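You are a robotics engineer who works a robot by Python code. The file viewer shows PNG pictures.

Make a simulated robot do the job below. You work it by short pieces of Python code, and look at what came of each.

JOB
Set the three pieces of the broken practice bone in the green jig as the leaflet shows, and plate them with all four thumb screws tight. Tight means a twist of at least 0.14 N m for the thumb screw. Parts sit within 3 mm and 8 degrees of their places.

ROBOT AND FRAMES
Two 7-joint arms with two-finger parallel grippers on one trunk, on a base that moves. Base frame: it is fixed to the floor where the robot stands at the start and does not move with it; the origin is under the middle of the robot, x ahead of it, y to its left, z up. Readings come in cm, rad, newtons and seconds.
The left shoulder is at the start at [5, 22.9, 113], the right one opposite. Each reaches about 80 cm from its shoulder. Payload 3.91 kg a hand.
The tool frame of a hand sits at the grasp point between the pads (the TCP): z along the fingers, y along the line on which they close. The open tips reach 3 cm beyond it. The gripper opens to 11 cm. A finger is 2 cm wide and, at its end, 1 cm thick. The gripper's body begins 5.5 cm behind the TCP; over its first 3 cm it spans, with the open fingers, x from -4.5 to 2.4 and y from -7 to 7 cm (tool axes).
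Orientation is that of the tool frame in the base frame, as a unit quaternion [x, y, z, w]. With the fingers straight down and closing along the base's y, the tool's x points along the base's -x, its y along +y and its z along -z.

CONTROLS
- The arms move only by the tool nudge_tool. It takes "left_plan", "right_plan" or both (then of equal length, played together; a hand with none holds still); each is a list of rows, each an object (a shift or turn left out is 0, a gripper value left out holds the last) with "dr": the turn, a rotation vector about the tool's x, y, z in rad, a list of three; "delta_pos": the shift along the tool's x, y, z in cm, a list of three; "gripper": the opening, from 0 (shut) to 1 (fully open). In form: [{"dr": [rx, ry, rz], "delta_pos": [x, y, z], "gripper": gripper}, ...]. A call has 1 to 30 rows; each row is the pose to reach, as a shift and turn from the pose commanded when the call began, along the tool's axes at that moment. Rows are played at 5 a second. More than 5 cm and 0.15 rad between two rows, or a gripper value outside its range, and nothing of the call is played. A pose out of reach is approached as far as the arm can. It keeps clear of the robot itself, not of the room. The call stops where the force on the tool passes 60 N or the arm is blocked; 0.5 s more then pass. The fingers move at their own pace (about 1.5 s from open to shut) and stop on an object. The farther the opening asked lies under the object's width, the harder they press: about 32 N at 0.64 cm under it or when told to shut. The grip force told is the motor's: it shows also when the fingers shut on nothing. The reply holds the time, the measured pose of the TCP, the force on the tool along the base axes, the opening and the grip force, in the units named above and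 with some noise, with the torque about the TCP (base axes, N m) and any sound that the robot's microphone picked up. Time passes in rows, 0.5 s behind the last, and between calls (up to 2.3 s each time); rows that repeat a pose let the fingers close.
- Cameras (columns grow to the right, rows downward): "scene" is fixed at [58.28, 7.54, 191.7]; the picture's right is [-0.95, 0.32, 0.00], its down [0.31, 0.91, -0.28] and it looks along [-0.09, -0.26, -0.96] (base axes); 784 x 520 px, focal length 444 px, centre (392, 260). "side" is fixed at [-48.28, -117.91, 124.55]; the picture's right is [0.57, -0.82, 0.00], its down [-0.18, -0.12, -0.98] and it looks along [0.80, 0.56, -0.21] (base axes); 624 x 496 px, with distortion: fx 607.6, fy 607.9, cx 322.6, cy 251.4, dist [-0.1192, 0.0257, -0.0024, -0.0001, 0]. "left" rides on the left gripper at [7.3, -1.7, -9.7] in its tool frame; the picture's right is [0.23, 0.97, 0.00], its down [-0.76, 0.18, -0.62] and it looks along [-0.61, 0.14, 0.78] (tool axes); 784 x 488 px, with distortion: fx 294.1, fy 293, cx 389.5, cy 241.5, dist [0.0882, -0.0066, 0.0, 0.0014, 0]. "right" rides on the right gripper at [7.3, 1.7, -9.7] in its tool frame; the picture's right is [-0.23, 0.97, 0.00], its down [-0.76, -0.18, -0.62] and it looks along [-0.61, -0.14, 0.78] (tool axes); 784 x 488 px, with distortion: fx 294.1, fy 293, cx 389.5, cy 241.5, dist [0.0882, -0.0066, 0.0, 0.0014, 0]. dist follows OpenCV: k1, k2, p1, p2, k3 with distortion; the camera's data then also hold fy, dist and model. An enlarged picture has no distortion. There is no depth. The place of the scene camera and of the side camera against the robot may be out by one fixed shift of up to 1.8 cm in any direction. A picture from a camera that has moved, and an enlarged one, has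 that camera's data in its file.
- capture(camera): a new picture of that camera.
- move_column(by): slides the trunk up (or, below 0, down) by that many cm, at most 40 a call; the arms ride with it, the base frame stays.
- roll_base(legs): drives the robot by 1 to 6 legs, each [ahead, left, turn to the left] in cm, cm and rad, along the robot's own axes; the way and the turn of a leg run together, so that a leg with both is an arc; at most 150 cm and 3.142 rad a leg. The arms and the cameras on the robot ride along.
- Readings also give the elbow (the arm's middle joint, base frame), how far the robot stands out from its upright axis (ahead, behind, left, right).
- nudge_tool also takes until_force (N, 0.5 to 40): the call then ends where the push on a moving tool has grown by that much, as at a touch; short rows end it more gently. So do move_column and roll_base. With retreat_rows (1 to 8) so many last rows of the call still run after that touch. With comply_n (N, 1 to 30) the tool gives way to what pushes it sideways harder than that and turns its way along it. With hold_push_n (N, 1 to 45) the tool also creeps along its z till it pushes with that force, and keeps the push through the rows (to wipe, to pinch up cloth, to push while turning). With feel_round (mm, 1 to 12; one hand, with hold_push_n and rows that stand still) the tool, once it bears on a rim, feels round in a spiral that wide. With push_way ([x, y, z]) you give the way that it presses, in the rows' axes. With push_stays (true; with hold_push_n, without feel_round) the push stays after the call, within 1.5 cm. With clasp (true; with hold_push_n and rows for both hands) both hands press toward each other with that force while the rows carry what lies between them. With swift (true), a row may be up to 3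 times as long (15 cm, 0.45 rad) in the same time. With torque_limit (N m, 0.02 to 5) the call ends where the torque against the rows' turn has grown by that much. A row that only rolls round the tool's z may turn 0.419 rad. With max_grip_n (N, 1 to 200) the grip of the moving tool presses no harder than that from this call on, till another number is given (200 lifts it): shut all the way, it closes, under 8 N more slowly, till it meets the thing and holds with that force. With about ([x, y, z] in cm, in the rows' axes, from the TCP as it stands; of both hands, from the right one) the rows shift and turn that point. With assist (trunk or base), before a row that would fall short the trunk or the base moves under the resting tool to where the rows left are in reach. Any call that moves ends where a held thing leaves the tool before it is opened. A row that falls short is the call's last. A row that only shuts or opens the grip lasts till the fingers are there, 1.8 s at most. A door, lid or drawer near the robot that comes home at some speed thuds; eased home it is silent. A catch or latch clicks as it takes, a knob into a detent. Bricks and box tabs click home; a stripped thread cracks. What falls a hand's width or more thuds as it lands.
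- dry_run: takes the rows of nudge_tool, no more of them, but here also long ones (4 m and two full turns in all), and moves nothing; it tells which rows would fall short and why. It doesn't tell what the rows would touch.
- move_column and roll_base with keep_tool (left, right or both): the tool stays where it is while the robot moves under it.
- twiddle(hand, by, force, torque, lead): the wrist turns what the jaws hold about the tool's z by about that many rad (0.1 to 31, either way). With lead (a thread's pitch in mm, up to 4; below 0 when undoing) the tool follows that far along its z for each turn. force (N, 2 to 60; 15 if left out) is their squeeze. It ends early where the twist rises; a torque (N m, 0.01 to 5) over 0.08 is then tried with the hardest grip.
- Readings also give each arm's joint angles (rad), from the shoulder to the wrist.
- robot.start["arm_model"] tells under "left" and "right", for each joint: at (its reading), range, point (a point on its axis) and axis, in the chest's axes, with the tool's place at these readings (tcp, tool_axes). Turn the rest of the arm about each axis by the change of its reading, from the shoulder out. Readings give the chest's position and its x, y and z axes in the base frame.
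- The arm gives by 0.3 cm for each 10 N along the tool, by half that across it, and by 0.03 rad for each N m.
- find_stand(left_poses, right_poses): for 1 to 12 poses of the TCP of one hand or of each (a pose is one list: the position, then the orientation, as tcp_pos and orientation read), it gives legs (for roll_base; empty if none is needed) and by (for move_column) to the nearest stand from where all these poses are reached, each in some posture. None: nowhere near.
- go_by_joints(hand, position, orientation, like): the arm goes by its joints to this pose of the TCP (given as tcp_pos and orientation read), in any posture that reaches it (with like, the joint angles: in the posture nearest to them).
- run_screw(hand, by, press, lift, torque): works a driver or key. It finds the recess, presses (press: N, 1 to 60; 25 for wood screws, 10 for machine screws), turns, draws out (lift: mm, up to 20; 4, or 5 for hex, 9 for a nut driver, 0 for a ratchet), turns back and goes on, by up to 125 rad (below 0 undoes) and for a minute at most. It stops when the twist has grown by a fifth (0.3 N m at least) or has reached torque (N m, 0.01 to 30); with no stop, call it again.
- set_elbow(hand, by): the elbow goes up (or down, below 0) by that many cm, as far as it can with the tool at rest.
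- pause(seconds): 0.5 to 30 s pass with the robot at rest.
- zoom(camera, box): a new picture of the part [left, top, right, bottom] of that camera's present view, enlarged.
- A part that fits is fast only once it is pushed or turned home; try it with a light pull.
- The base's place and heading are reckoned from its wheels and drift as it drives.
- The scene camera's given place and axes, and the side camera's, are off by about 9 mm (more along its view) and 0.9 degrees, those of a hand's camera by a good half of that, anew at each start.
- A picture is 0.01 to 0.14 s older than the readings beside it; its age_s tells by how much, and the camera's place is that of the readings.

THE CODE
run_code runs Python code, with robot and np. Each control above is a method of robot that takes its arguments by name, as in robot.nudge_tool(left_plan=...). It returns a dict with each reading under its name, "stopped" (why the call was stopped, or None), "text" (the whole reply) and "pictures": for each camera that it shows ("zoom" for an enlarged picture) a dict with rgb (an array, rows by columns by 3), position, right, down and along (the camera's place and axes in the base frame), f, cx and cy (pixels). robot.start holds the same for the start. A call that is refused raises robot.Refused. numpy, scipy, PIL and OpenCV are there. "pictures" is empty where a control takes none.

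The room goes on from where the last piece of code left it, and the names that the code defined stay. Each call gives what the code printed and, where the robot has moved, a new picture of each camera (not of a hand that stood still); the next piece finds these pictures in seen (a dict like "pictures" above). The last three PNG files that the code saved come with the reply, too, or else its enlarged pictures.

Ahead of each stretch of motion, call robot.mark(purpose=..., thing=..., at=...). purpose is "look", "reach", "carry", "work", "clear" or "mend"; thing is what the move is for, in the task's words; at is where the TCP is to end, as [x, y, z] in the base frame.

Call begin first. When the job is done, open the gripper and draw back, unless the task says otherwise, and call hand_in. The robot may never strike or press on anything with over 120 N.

Request:
begin()

```text
The code runs in /workdir/runs/start0.
clock: 0.0
left_tcp_pos: [47.92, 5.03, 107.44]
left_orientation: [-0.002, 1.0, 0.0, 0.0]
left_wrist_force: [-0.4, -0.3, -0.4]
left_torque: [0.01, -0.03, -0.03]
left_width: 10.99
left_gripper_force: 0.1
left_joint angles: [1.817, 0.332, -1.489, 1.452, -1.356, 1.756, -1.99]
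left_elbow: [34.05, 30.98, 120.77]
right_tcp_pos: [35.91, -31.73, 112.25]
right_orientation: [0.001, 1.0, 0.0, 0.0]
right_wrist_force: [0.2, -0.1, 0.5]
right_torque: [-0.01, -0.03, 0.01]
right_width: 11.01
right_gripper_force: 0.0
right_joint angles: [-0.178, 2.211, 0.456, 1.97, -0.906, 1.515, -2.552]
right_elbow: [10.18, -47.36, 131.73]
trunk travel left (down, up): [-35.0, 15.3]
robot x, y, heading: [0.28, 0.16, -0.002]
stands out: [52.3, 29.5, 37.3, 54.7]
chest position: [-0.02, 0.01, 112.95]
chest axes: [[1.0, 0.0, 0.0], [0.0, 1.0, 0.0], [0.0, 0.0, 1.0]]
at 0 s; pictures: scene, right, left, side
```

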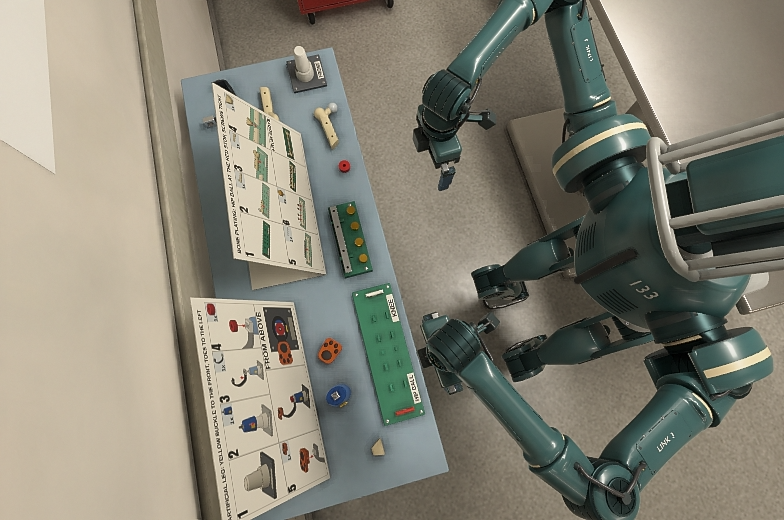

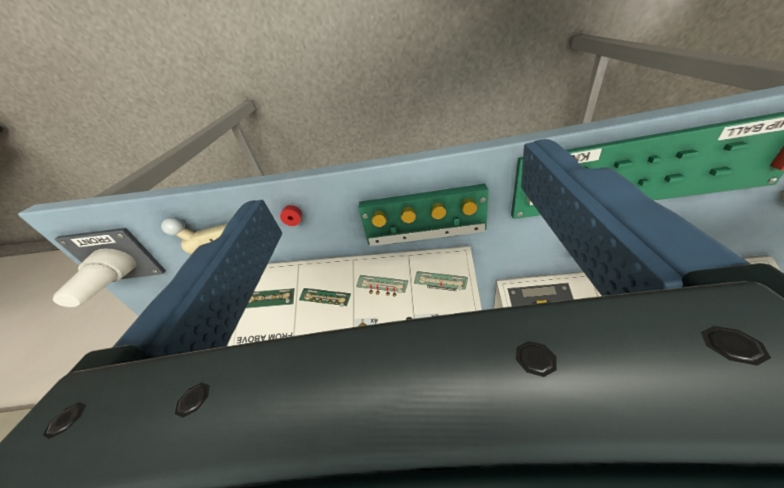

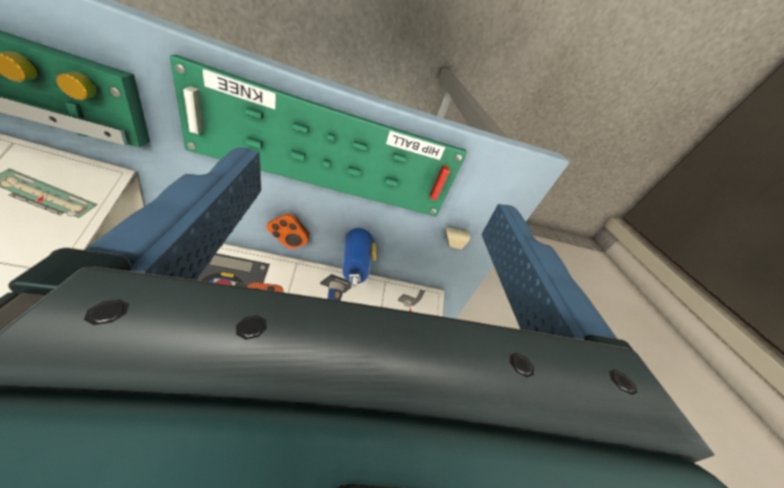

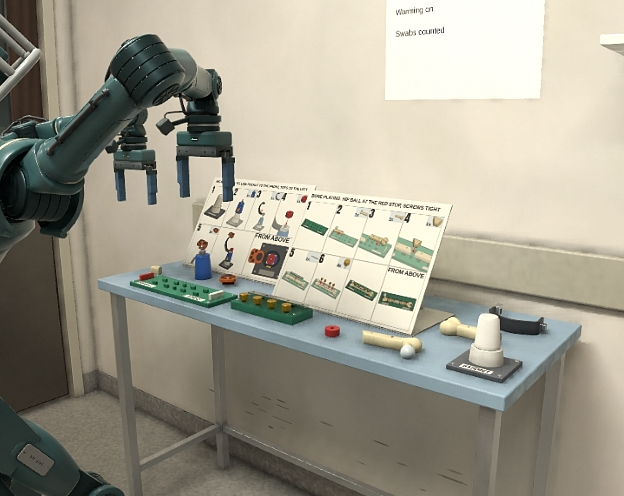

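```python
import numpy as np, cv2
from PIL import Image
print(robot.start.keys())
print(robot.start['arm_model'])
for k,v in robot.start['pictures'].items():
    print(k,{a:(b if a!='rgb' else b.shape) for a,b in v.items()})
r=robot.zoom(camera='side',box=[270,180,460,340])
r2=robot.zoom(camera='scene',box=[200,70,340,290])
print(r['text'])
```

```text
dict_keys(['stopped', 'text', 'clock', 'left_tcp_pos', 'left_orientation', 'left_wrist_force', 'left_torque', 'left_width', 'left_gripper_force', 'left_joint angles', 'left_elbow', 'right_tcp_pos', 'right_orientation', 'right_wrist_force', 'right_torque', 'right_width', 'right_gripper_force', 'right_joint angles', 'right_elbow', 'trunk travel left (down, up)', 'robot x, y, heading', 'stands out', 'chest position', 'chest axes', 'pictures', 'arm_model'])
{'left': {'at': [1.81689, 0.33109, -1.48946, 1.45194, -1.35525, 1.7558, -1.99002], 'range': [[-1.15192, 2.96706], [-0.40143, 2.56563], [-2.56563, 2.56563], [0.03491, 2.51327], [-2.86234, 2.86234], [-2.00713, 2.00713], [-3.00197, 3.00197]], 'point': [[5.0, 16.46, 0.0], [5.0, 22.9, 0.0], [13.53, 25.92, 2.14], [34.02, 31.09, 7.46], [39.62, 23.34, 9.64], [47.81, 5.04, 13.4], [47.81, 5.04, 7.9]], 'axis': [[0.0, -1.0, 0.0], [-0.2436, 0.0, 0.9699], [-0.9172, -0.325, -0.2304], [0.2684, -0.0769, -0.9602], [-0.4011, 0.8974, -0.184], [0.913, 0.408, -0.0001], [0.0001, 0.0001, 1.0]], 'slides': [False, False, False, False, False, False, False], 'tcp': [47.81, 5.04, -5.6], 'tool_axes': [[-1.0, -0.0011, 0.0001], [-0.0011, 1.0, -0.0001], [-0.0001, -0.0001, -1.0]]}, 'right': {'at': [-0.17733, 2.2122, 0.4564, 1.97117, -0.90583, 1.51512, -2.55219], 'range': [[-1.15192, 2.96706], [-0.40143, 2.56563], [-2.56563, 2.56563], [0.03491, 2.51327], [-2.86234, 2.86234], [-2.00713, 2.00713], [-3.00197,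 3.00197]], 'point': [[5.0, -16.46, 0.0], [5.0, -22.9, 0.0], [5.98, -30.35, 5.48], [10.16, -47.21, 18.63], [19.06, -43.15, 19.34], [36.0, -31.83, 18.21], [36.0, -31.83, 12.71]], 'axis': [[0.0, -1.0, 0.0], [-0.9843, 0.0, 0.1765], [0.1056, -0.8013, 0.5889], [-0.3068, 0.5371, 0.7858], [0.83, 0.5551, -0.0553], [-0.5559, 0.8312, 0.0], [0.0002, 0.0002, -1.0]], 'slides': [False, False, False, False, False, False, False], 'tcp': [36.0, -31.83, -0.79], 'tool_axes': [[-1.0, 0.0, -0.0002], [0.0, 1.0, 0.0002], [0.0002, 0.0002, -1.0]]}}
scene {'position': array([ 58.28,   7.54, 191.7 ]), 'right': array([-0.9467,  0.3221,  0.    ]), 'down': array([ 0.3093,  0.9092, -0.2789]), 'along': array([-0.0898, -0.264 , -0.9603]), 'f': 444.5, 'cx': 392.0, 'cy': 260.0, 'age_s': 0.073, 'rgb': (520, 784, 3)}
right {'position': array([ 28.7 , -29.99, 122.04]), 'right': array([2.281e-01, 9.736e-01, 1.000e-04]), 'down': array([ 0.7618, -0.1786,  0.6227]), 'along': array([ 0.6063, -0.142 , -0.7825]), 'f': 294.1, 'cx': 389.5, 'cy': 241.5, 'fy': 293.0, 'dist': array([ 0.0882, -0.0066,  0.    ,  0.0014,  0.    ]), 'model': 'radial', 'age_s': 0.042, 'rgb': (488, 784, 3)}
left {'position': array([ 40.55,   3.46, 117.04]), 'right': array([-2.290e-01,  9.734e-01, -3.000e-04]), 'down': array([0.7609, 0.1792, 0.6237]), 'along': array([ 0.6072,  0.1426, -0.7817]), 'f': 294.1, 'cx': 389.5, 'cy': 241.5, 'fy': 293.0, 'dist': array([ 0.0882, -0.0066,  0.    ,  0.0014,  0.    ]), 'model': 'radial', 'age_s': 0.035, 'rgb': (488, 784, 3)}
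side {'position': array([ -48.28, -117.91,  124.55]), 'right': array([ 0.5743, -0.8187,  0.    ]), 'down': array([-0.1754, -0.123 , -0.9768]), 'along': array([ 0.7997,  0.5609, -0.2143]), 'f': 607.6, 'cx': 322.6, 'cy': 251.4, 'fy': 607.9, 'dist': array([-1.192e-01,  2.570e-02, -2.400e-03, -1.000e-04,  0.000e+00]), 'model': 'radial', 'age_s': 0.097, 'rgb': (496, 624, 3)}
3.08 times; it has an f, cx and cy of its own
at 0 s; pictures: 002_zoom.png, 003_zoom.png
```

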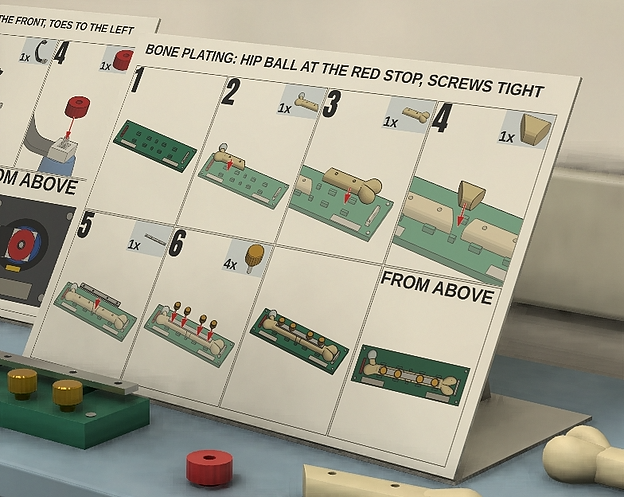

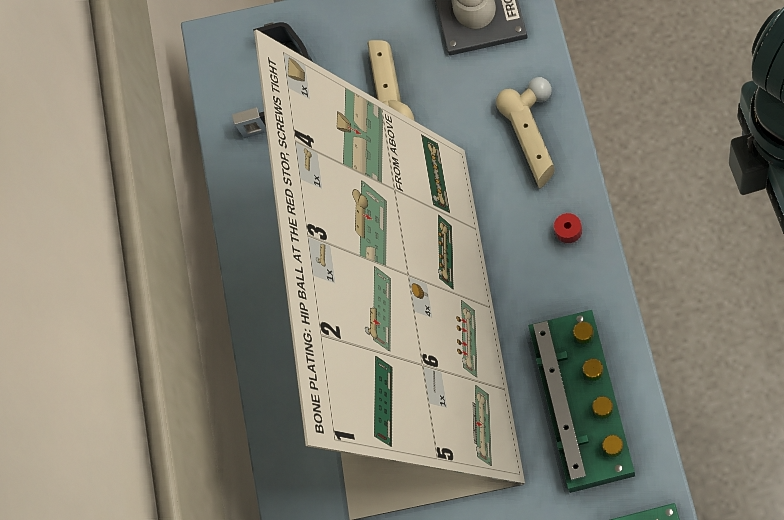

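```python
def Z(cam,box,name=None):
    r=robot.zoom(camera=cam,box=box)
    p=r['pictures']['zoom']
    if name: Image.fromarray(p['rgb']).save(name)
    return p
z1=Z('side',[325,200,385,255],'a.png')
z2=Z('side',[385,208,450,272],'b.png')
z3=Z('side',[370,262,435,320],'c.png')
```

```text
at 0 s; pictures: a.png, b.png, c.png
```

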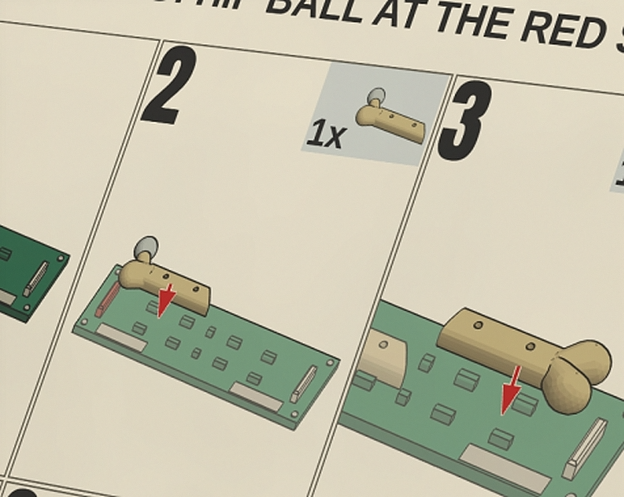

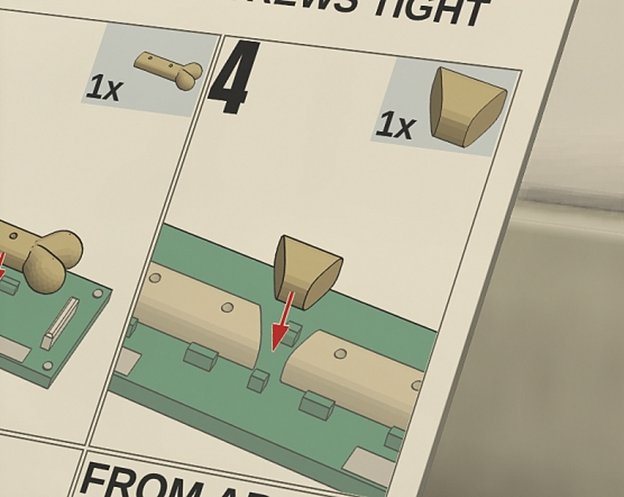

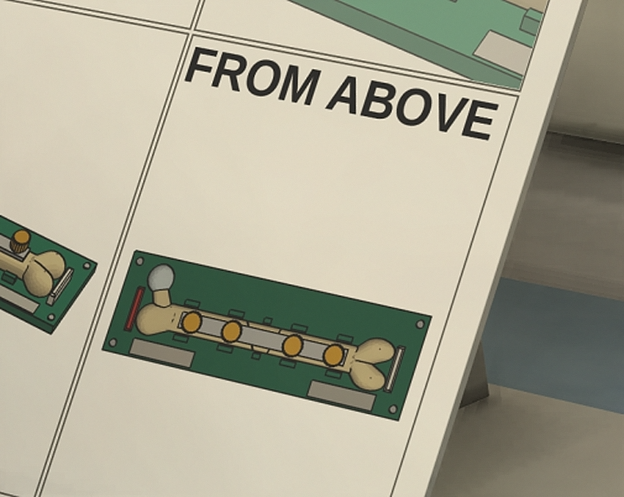

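```python
z4=Z('side',[280,250,380,315],'a.png')
z5=Z('scene',[330,275,450,470],'b.png')
z6=Z('scene',[240,60,370,160],'c.png')
```

```text
at 0 s; pictures: a.png, b.png, c.png
```

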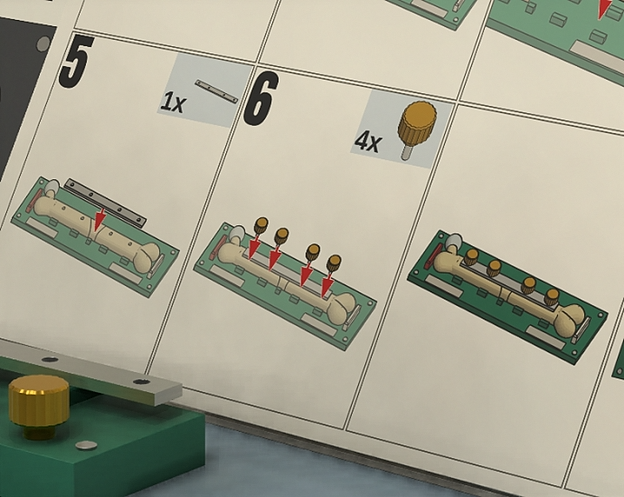

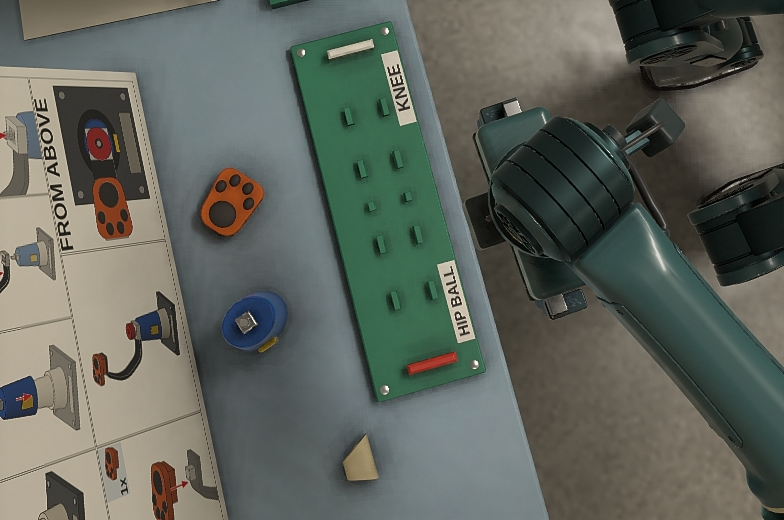

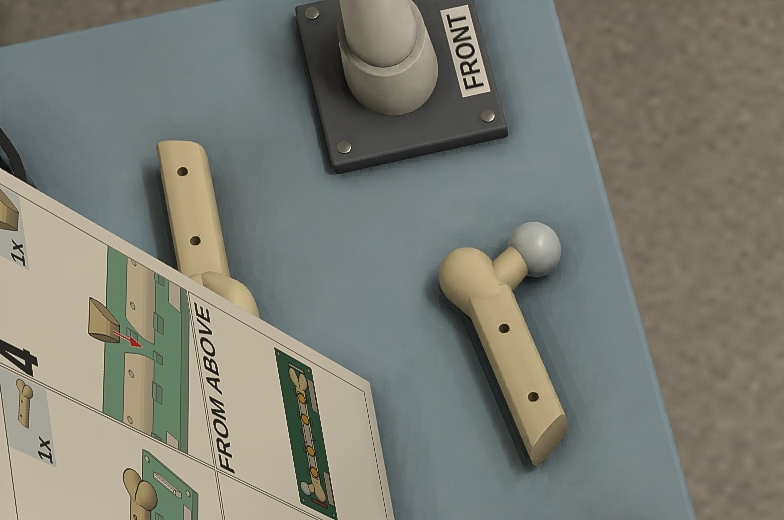

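```python
zs_jig=Z('side',[120,250,250,320],'a.png')
zs_rack=Z('side',[220,275,324,340],'b.png')
zs_bones=Z('side',[350,290,500,390],'c.png')
```

```text
at 0 s; pictures: a.png, b.png, c.png
```

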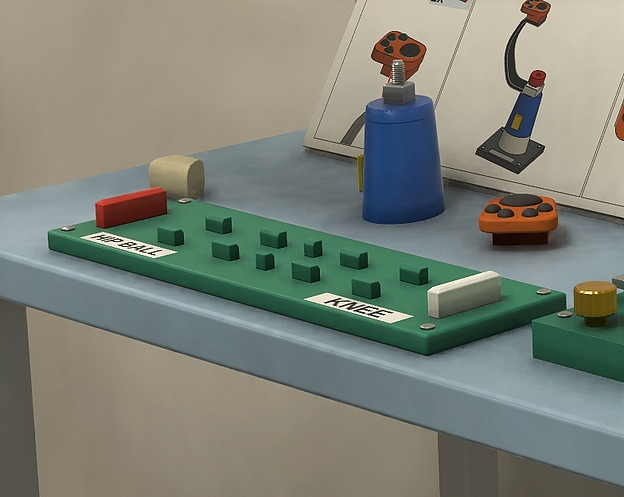

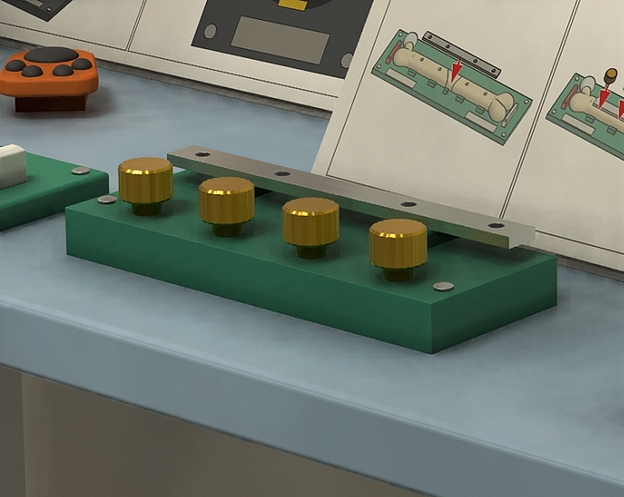

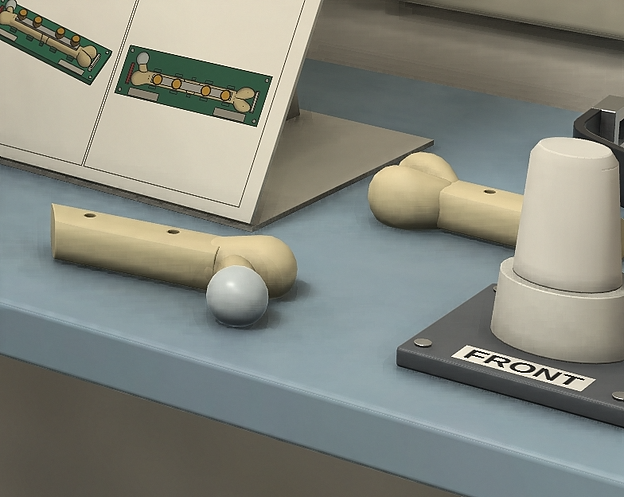

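```python
zl_jig=Z('left',[160,40,480,240],'a.png')
zl_wedge=Z('left',[400,190,520,280],'b.png')
zr_rack=Z('right',[345,165,505,265],'c.png')
```

```text
at 0 s; pictures: a.png, b.png, c.png
```

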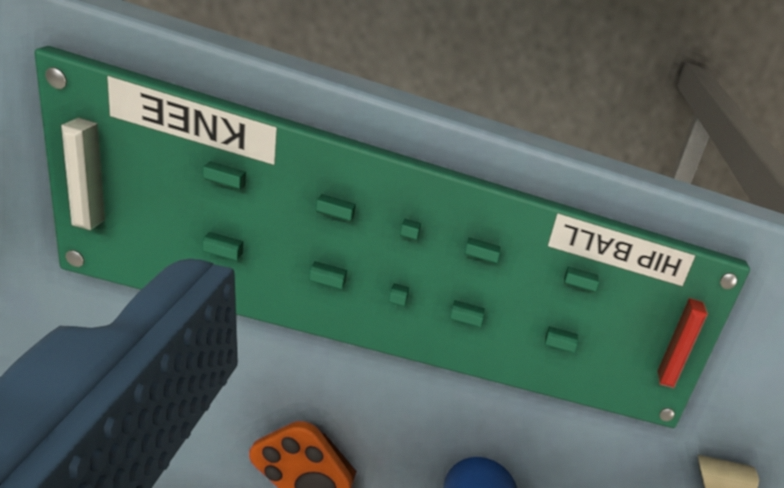

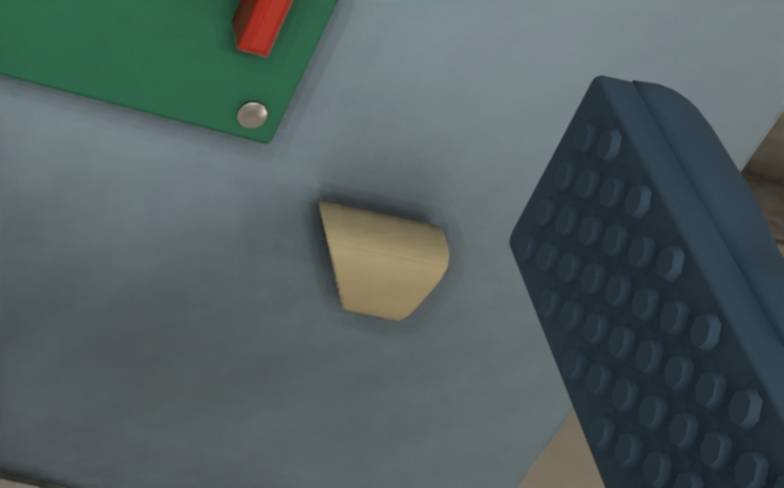

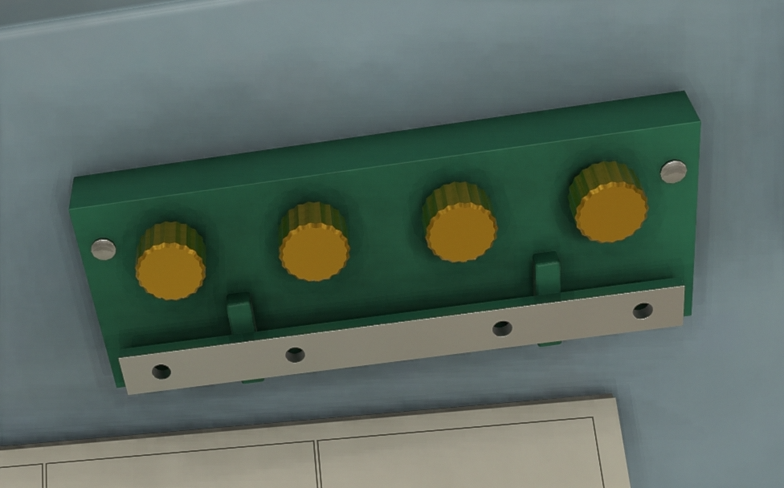

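```python
from scipy.spatial.transform import Rotation as Rot
from scipy.optimize import least_squares
np.set_printoptions(precision=3,suppress=True,linewidth=160)
def ray(p,uv):
    u,v=uv
    fx=p['f'];fy=p.get('fy',fx)
    if 'dist' in p and p['dist'] is not None:
        K=np.array([[fx,0,p['cx']],[0,fy,p['cy']],[0,0,1.]])
        q=cv2.undistortPointsIter(np.array([[[u,v]]],float),K,np.array(p['dist'],float),None,None,(3,100,1e-9))[0,0]
    else: q=np.array([(u-p['cx'])/fx,(v-p['cy'])/fy])
    d=q[0]*p['right']+q[1]*p['down']+p['along']
    return np.array(p['position'],float),d/np.linalg.norm(d)
def tri(obs):
    A=np.zeros((3,3));b=np.zeros(3);rs=[ray(p,uv) for p,uv in obs]
    for o,d in rs:
        M=np.eye(3)-np.outer(d,d);A+=M;b+=M@o
    X=np.linalg.solve(A,b)
    return X,[round(float(np.linalg.norm(np.cross(X-o,d))),2) for o,d in rs]
def onz(p,uv,z):
    o,d=ray(p,uv);return o+d*(z-o[2])/d[2]
for n,p in dict(z5=z5,zs_jig=zs_jig,zl_jig=zl_jig).items():
    print(n,{a:b for a,b in p.items() if a!='rgb'})
pts={'jKn':[(z5,(387,31)),(zs_jig,(427,326)),(zl_jig,(56,77))],
'jKf':[(z5,(301,52)),(zs_jig,(543,291)),(zl_jig,(74,258))],
'jHn':[(z5,(476,364)),(zs_jig,(68,228)),(zl_jig,(729,281))],
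'jHf':[(z5,(384,390)),(zs_jig,(184,200)),(zl_jig,(667,414))],
'r1':[(zs_rack,(106,199)),(zr_rack,(673,171))],
'r2':[(zs_rack,(443,286)),(zr_rack,(103,249))],
'p1':[(zs_rack,(202,154)),(zr_rack,(643,311))],
'p4':[(zs_rack,(496,225)),(zr_rack,(161,372))],
'hip1':[(z6,(504,328)),(zs_bones,(173,231))],
'hip2':[(z6,(533,397)),(zs_bones,(90,215))],
'ball':[(z6,(535,249)),(zs_bones,(237,295))],
'kn1':[(z6,(195,240)),(zs_bones,(489,191))],
}
for k,o in pts.items(): print(k,*tri(o))
```

```text
z5 {'position': array([ 58.28,   7.54, 191.7 ]), 'right': array([-0.947,  0.322,  0.   ]), 'down': array([ 0.309,  0.909, -0.279]), 'along': array([-0.09 , -0.264, -0.96 ]), 'f': 1185.3, 'cx': 397.3, 'cy': -40.0, 'age_s': 0.073}
zs_jig {'position': array([ -48.28, -117.91,  124.55]), 'right': array([ 0.574, -0.819,  0.   ]), 'down': array([-0.175, -0.123, -0.977]), 'along': array([ 0.8  ,  0.561, -0.214]), 'f': 2849.8, 'cx': 964.9, 'cy': 87.7, 'age_s': 0.097}
zl_jig {'position': array([ 40.55,   3.46, 117.04]), 'right': array([-0.229,  0.973, -0.   ]), 'down': array([0.761, 0.179, 0.624]), 'along': array([ 0.607,  0.143, -0.782]), 'f': 744.6, 'cx': 556.7, 'cy': 491.8, 'age_s': 0.035}
jKn [ 50.844 -15.775  81.613] [0.69, 0.82, 0.29]
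jKf [ 59.026 -16.313  81.658] [0.89, 0.97, 0.23]
jHn [52.845 15.164 81.441] [0.78, 0.93, 0.28]
jHf [61.045 14.67  81.479] [0.94, 1.07, 0.21]
r1 [ 54.488 -21.215  82.244] [0.35, 0.35]
r2 [ 52.95  -39.503  82.562] [0.39, 0.39]
p1 [ 58.822 -22.61   83.396] [0.42, 0.42]
p4 [ 57.403 -38.662  83.69 ] [0.45, 0.45]
hip1 [ 52.155 -65.096  83.08 ] [0.84, 0.84]
hip2 [ 51.87  -60.652  83.016] [0.83, 0.83]
ball [ 49.115 -70.083  81.954] [0.81, 0.81]
kn1 [ 66.451 -75.381  83.22 ] [1.0, 1.0]
at 0 s; pictures: none, as the robot has not moved
```

```python
for i in range(4):
    r=robot.capture(camera='right')
    p=r['pictures']['right']
    print(list(r.keys()),p['position'],p['right'],p['along'])
print(r['text'])
r=robot.zoom(camera='right',box=[200,170,330,250]);p=r['pictures']['zoom'];print(p['position'],p['right'],p['along'])
print([m for m in dir(robot) if not m.startswith('_')])
```

```text
['stopped', 'text', 'taken', 'pictures'] [ 28.7  -29.99 122.04] [0.228 0.974 0.   ] [ 0.606 -0.142 -0.782]
['stopped', 'text', 'taken', 'pictures'] [ 28.7  -29.99 122.04] [0.228 0.974 0.   ] [ 0.606 -0.142 -0.782]
['stopped', 'text', 'taken', 'pictures'] [ 28.7  -29.99 122.04] [0.228 0.974 0.   ] [ 0.606 -0.142 -0.782]
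['stopped', 'text', 'taken', 'pictures'] [ 28.7  -29.99 122.04] [0.228 0.974 0.   ] [ 0.606 -0.142 -0.782]
taken
[ 28.7  -29.99 122.04] [0.228 0.974 0.   ] [ 0.606 -0.142 -0.782]
['Refused', 'start']
at 0 s; pictures: 020_zoom.png
```

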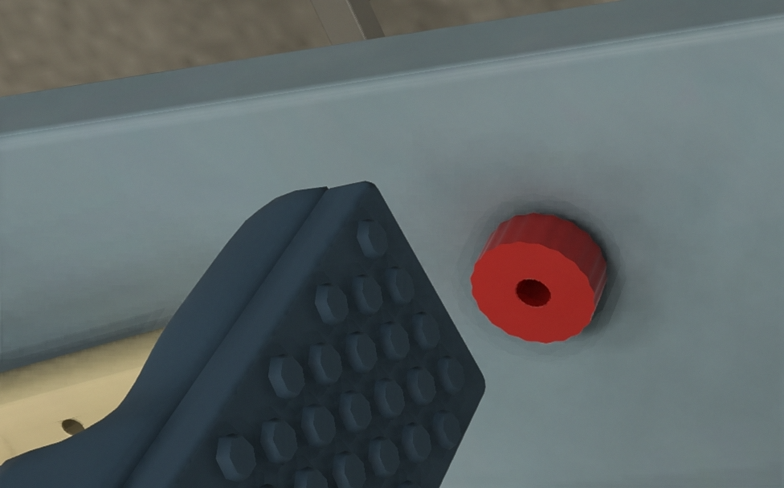

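```python
fr1=Z('right',[120,185,330,365],'a.png')
fr2=Z('right',[500,130,720,310],'b.png')
print(fr1['f'],fr1['cx'],fr1['cy'],fr2['f'],fr2['cx'],fr2['cy'])
```

```text
806.3 820.8 154.5 812.4 -175.3 301.5
at 0 s; pictures: a.png, b.png
```

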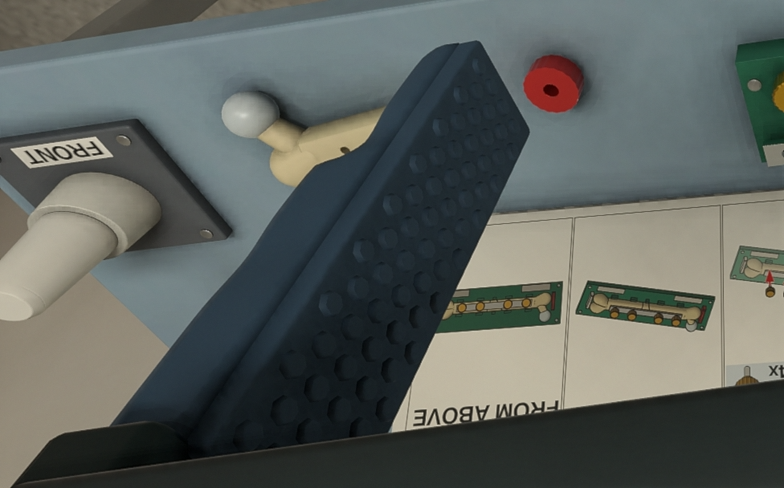

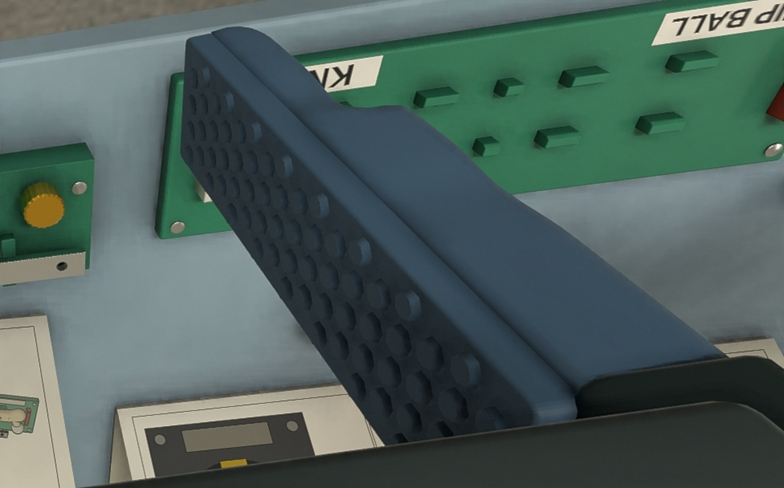

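```python
def Rq(q): return Rot.from_quat(q).as_matrix()
S0=robot.start
Rdown=np.array([[-1,0,0],[0,1,0],[0,0,-1.]])
pr=S0['pictures']['right'];pl=S0['pictures']['left']
def camR(p): return np.stack([p['right'],p['down'],p['along']],1)
MR={'right':Rdown.T@camR(pr)}
m=MR['right'].copy(); m[1,:]*=-1; m[:,0]*=-1; MR['left']=m
MT={'right':np.array([7.3,1.7,-9.7]),'left':np.array([7.3,-1.7,-9.7])}
print(MR)
def toolray(p,uv,hand):
    d=np.array([(uv[0]-p['cx'])/p['f'],(uv[1]-p['cy'])/p['f'],1.])
    return MT[hand],MR[hand]@d
def ony(p,uv,hand,y):
    o,d=toolray(p,uv,hand);return o+d*(y-o[1])/d[1]
for uv in [(479,41),(530,131),(476,65),(460,94),(440,126),(419,162),(394,203),(365,249),(330,302),(292,363)]: print(uv,ony(fr1,uv,'right',-5.5))
for uv in [(186,38),(181,157),(203,75),(227,101),(254,131),(285,166),(320,205),(361,251),(408,304),(466,370)]: print(uv,ony(fr2,uv,'right',5.5))
ps=S0['pictures']['scene'];pside=S0['pictures']['side']
for n,a,b in [('leafTR',(213,82),(452,203)),('leafBR',(300,133),(412,335)),('leafTL',(233,258),(312,190)),('stumptop',(299,50),(489,317)),('tableFR',(334,47),(505,400)),('tableBR',(181,78),(581,325)),('tableFL',(448,472),(98,282))]:
    print(n,*tri([(ps,a),(pside,b)]))
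```

```text
{'right': array([[-0.228, -0.762, -0.606],
       [ 0.974, -0.179, -0.142],
       [-0.   , -0.623,  0.782]]), 'left': array([[ 0.228, -0.762, -0.606],
       [ 0.974,  0.179,  0.142],
       [ 0.   , -0.623,  0.782]])}
(479, 41) [ 1.83  -5.5    2.131]
(530, 131) [-0.105 -5.5    2.115]
(476, 65) [ 1.628 -5.5    1.687]
(460, 94) [ 1.595 -5.5    0.881]
(440, 126) [ 1.597 -5.5    0.028]
(419, 162) [ 1.578 -5.5   -0.806]
(394, 203) [ 1.573 -5.5   -1.67 ]
(365, 249) [ 1.58  -5.5   -2.538]
(330, 302) [ 1.606 -5.5   -3.426]
(292, 363) [ 1.607 -5.5   -4.287]
(186, 38) [2.283 5.5   1.021]
(181, 157) [0.452 5.5   1.015]
(203, 75) [2.038 5.5   0.359]
(227, 101) [ 2.046  5.5   -0.441]
(254, 131) [ 2.045  5.5   -1.236]
(285, 166) [ 2.038  5.5   -2.036]
(320, 205) [ 2.037  5.5   -2.817]
(361, 251) [ 2.032  5.5   -3.603]
(408, 304) [ 2.026  5.5   -4.37 ]
(466, 370) [ 2.014  5.5   -5.164]
leafTR [ 74.52  -66.772 107.301] [0.85, 0.85]
leafBR [ 60.003 -65.597  81.213] [0.93, 0.93]
leafTL [ 79.656 -25.726 106.657] [0.83, 0.83]
stumptop [ 53.251 -84.076  90.604] [1.01, 1.01]
tableFR [ 42.564 -91.303  80.5  ] [0.79, 0.79]
tableBR [ 87.996 -93.847  81.116] [1.37, 1.37]
tableFL [51.208 29.769 78.928] [0.9, 0.9]
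at 0 s; pictures: none, as the robot has not moved
```

```python
fl1=Z('left',[70,130,290,300],'a.png')
fl2=Z('left',[460,180,680,360],'b.png')
```

```text
at 0 s; pictures: a.png, b.png
```

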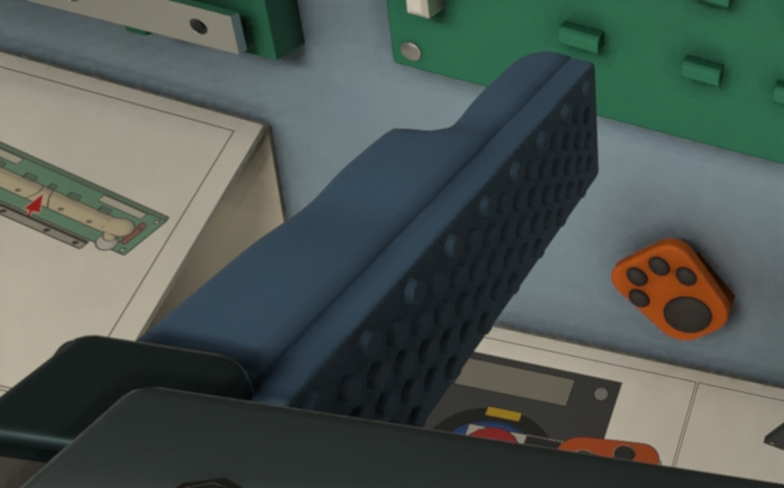

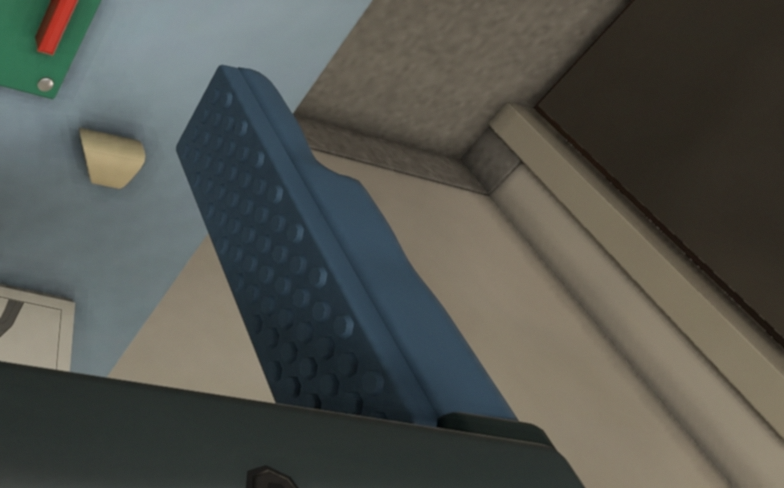

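```python
for uv in [(594,64),(598,172),(586,88),(564,112),(541,140),(515,171),(485,205),(452,245),(413,290),(368,342)]: print(uv,ony(fl1,uv,'left',-5.5))
for uv in [(220,66),(176,149),(227,98),(242,128),(258,158),(276,193),(296,232),(318,277),(343,326),(372,382)]: print(uv,ony(fl2,uv,'left',5.5))
```

```text
(594, 64) [ 1.848 -5.5    1.343]
(598, 172) [ 0.186 -5.5    1.344]
(586, 88) [ 1.649 -5.5    1.012]
(564, 112) [ 1.676 -5.5    0.227]
(541, 140) [ 1.666 -5.5   -0.512]
(515, 171) [ 1.664 -5.5   -1.255]
(485, 205) [ 1.68  -5.5   -2.008]
(452, 245) [ 1.67  -5.5   -2.741]
(413, 290) [ 1.681 -5.5   -3.489]
(368, 342) [ 1.69  -5.5   -4.229]
(220, 66) [0.812 5.5   3.376]
(176, 149) [-1.186  5.5    3.359]
(227, 98) [0.603 5.5   2.598]
(242, 128) [0.588 5.5   1.684]
(258, 158) [0.593 5.5   0.829]
(276, 193) [ 0.587  5.5   -0.056]
(296, 232) [ 0.58   5.5   -0.939]
(318, 277) [ 0.555  5.5   -1.83 ]
(343, 326) [ 0.547  5.5   -2.704]
(372, 382) [ 0.545  5.5   -3.587]
at 0 s; pictures: none, as the robot has not moved
```

```python
AM=S0['arm_model']
def fk(hand,q,full=False):
    m=AM[hand];T=np.eye(4);pts=[]
    for i in range(7):
        a=np.array(m['axis'][i]);a=a/np.linalg.norm(a);p=np.array(m['point'][i])
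        pts.append(T[:3,:3]@p+T[:3,3])
        R=Rot.from_rotvec(a*(q[i]-m['at'][i])).as_matrix()
        Ti=np.eye(4);Ti[:3,:3]=R;Ti[:3,3]=p-R@p
        T=T@Ti
    P=T[:3,:3]@np.array(m['tcp'])+T[:3,3];R=T[:3,:3]@np.array(m['tool_axes']).T
    return (P,R,np.array(pts)) if full else (P,R)
def Ryaw(deg):
    # fingers down, tool x pointing at azimuth deg
    a=np.radians(deg);x=np.array([np.cos(a),np.sin(a),0]);z=np.array([0,0,-1.]);return np.stack([x,np.cross(z,x),z],1)
def Q(R): return Rot.from_matrix(R).as_quat()
def pose(p,deg): return [float(v) for v in list(p)+list(Q(Ryaw(deg)))]
for hy in (90,-90):
    rp=[pose((52,-63,84.5),hy+4),pose((56.5,7,85.5),hy+176),pose((66.5,-77.5,84.5),hy-4),pose((55.5,-8,85.5),hy+176),pose((52,-63,95),hy+4),pose((56.5,7,95),hy+176),pose((66.5,-77.5,97),hy-4),pose((58,-30.6,86),86)]
    lp=[pose((62,22,84.5),hy),pose((56,-0.5,85.5),hy+176)]
    r=robot.find_stand(left_poses=lp,right_poses=rp);print(r['text'])
```

```text
legs: [[22.5, -15.0, 0.0], [0.0, 0.0, 0.262]]
by: 0.0
legs: [[22.5, -15.0, 0.0], [0.0, 0.0, 0.262]]
by: 0.0
at 0 s; pictures: scene, side
```

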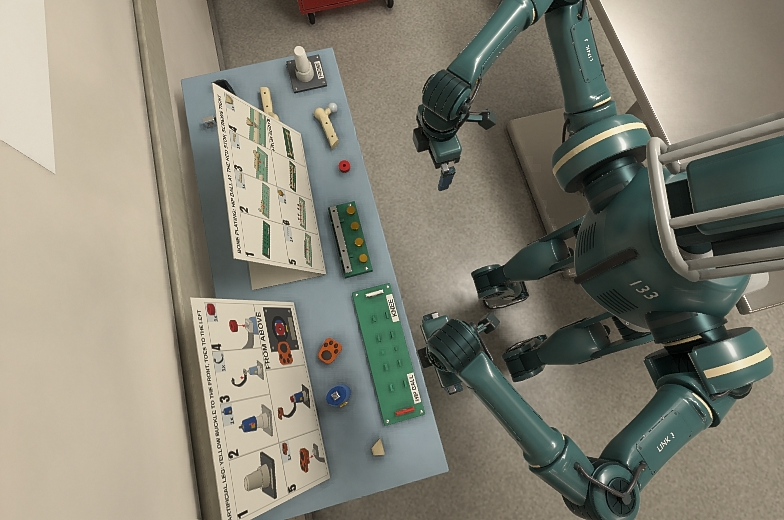

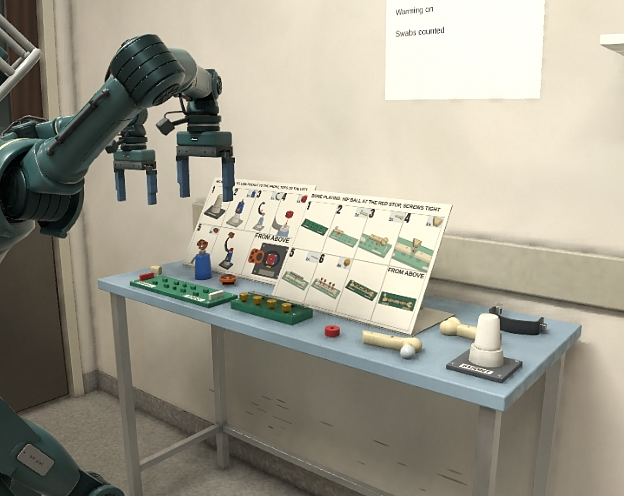

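```python
la=Z('side',[376,286,422,316],'a.png')
lb=Z('right',[240,275,360,320],'b.png')
lc=Z('side',[340,272,384,306],'c.png')
```

```text
at 0 s; pictures: a.png, b.png, c.png
```

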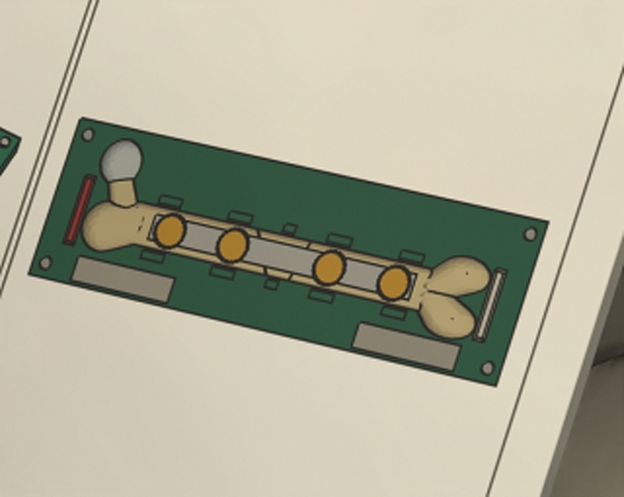

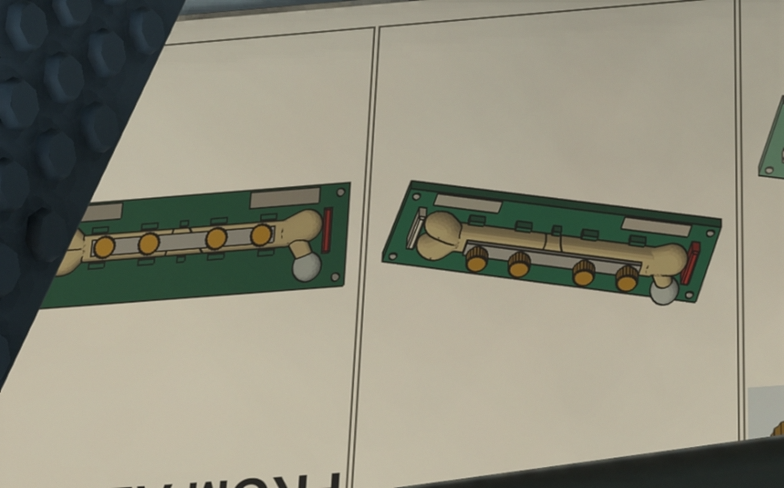

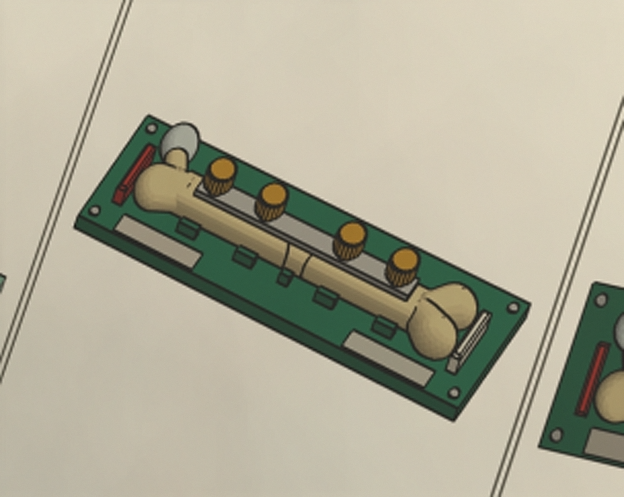

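```python
src=np.float32([[88,134],[530,234],[487,368],[45,263]])
s=30
dst=np.float32([[-15.5,-4.2],[15.5,-4.2],[15.5,4.2],[-15.5,4.2]])*s+np.float32([17.5*s,6*s])
H=cv2.getPerspectiveTransform(src,dst)
im=cv2.warpPerspective(la['rgb'],H,(35*s,12*s),flags=cv2.INTER_CUBIC)
Image.fromarray(im).save('a.png')
sw=Z('scene',[330,410,430,480],'b.png')
sw2=Z('side',[120,245,200,305],'c.png')
```

```text
at 0 s; pictures: a.png, b.png, c.png
```

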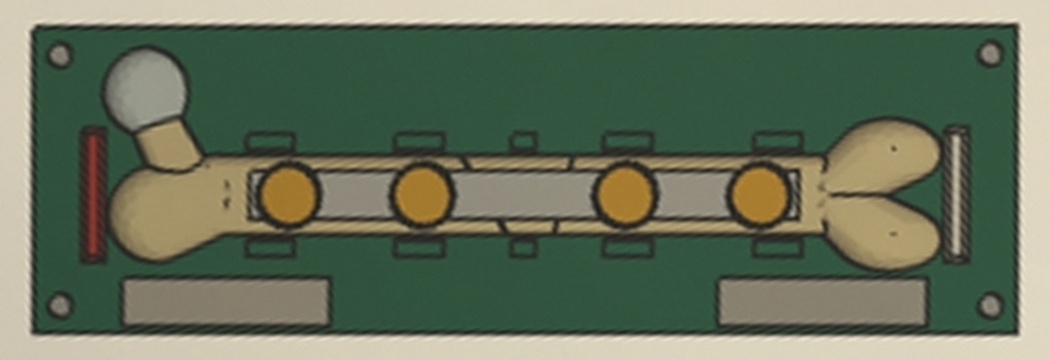

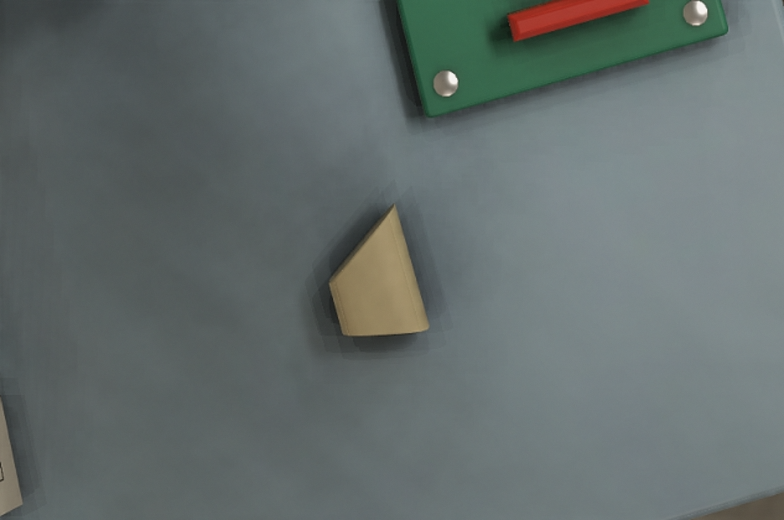

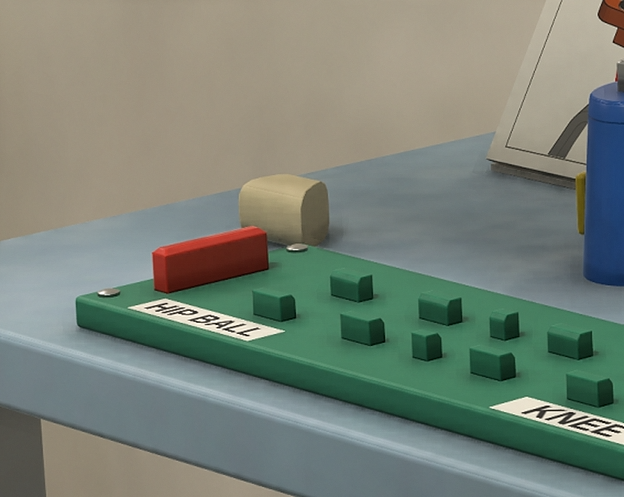

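```python
CMD={'left':[np.array([47.81,5.05,107.38]),180.0],'right':[np.array([35.98,-31.82,112.2]),180.0]}
def rows_from(hand,wps,start=None):
    P0,y0=start if start is not None else CMD[hand]
    R0=Ryaw(y0);rows=[]
    for w in wps:
        p,y=np.array(w[0],float),w[1]
        row={'delta_pos':[float(v) for v in R0.T@(p-P0)],'dr':[0.,0.,float(-np.radians(y-y0))]}
        if len(w)>2 and w[2] is not None: row['gripper']=float(w[2])
        rows.append(row)
    return rows
def rel(p,st): return (p[0]-st[0],p[1]-st[1],p[2])
for st1,st2 in [((13,-52),(14,-5))]:
    L=[(rel((52,-63,96),st1),274),(rel((52,-63,84),st1),274),(rel((52,-63,98),st1),274),(rel((56.5,7,98),st2),360),(rel((56.5,7,96),st2),446),(rel((56.5,7,85),st2),446),(rel((56.5,7,96),st2),446),(rel((62,22,96),st2),446),(rel((62,22,84),st2),446),(rel((62,22,96),st2),446),(rel((58,10,96),st2),356),(rel((56,0,96),st2),266),(rel((56,0,85),st2),266)]
    Rr=[(rel((66.5,-77.5,100),st1),45),(rel((66.5,-77.5,96),st1),-94),(rel((66.5,-77.5,84),st1),-94),(rel((66.5,-77.5,98),st1),-94),(rel((55.5,-25,98),st2),0),(rel((55.5,-8,96),st2),86),(rel((55.5,-8,85),st2),86),(rel((55.5,-8,96),st2),86),(rel((58,-30.6,96),st2),86),(rel((58,-30.6,86),st2),86),(rel((56,0,96),st2),86),(rel((56,0,87),st2),86),(rel((56.5,8,87),st2),86),(rel((53,-37,86),st2),86)]
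    r=robot.dry_run(left_plan=rows_from('left',L));print(r['text'])
    r=robot.dry_run(right_plan=rows_from('right',Rr));print(r['text'])
```

```text
every row is in reach
right hand would fall short: row 3, 4, 6, 7, 8, 9, 11, 12, 13, 14 (row 3: joint 1, 2 at its end (1 is at the shoulder); short by 5.5 cm and 0.0 rad; another posture of the arm reaches the last pose; with assist the robot looks for a place from which the rows are in reach)
at 0 s; pictures: scene, side
```

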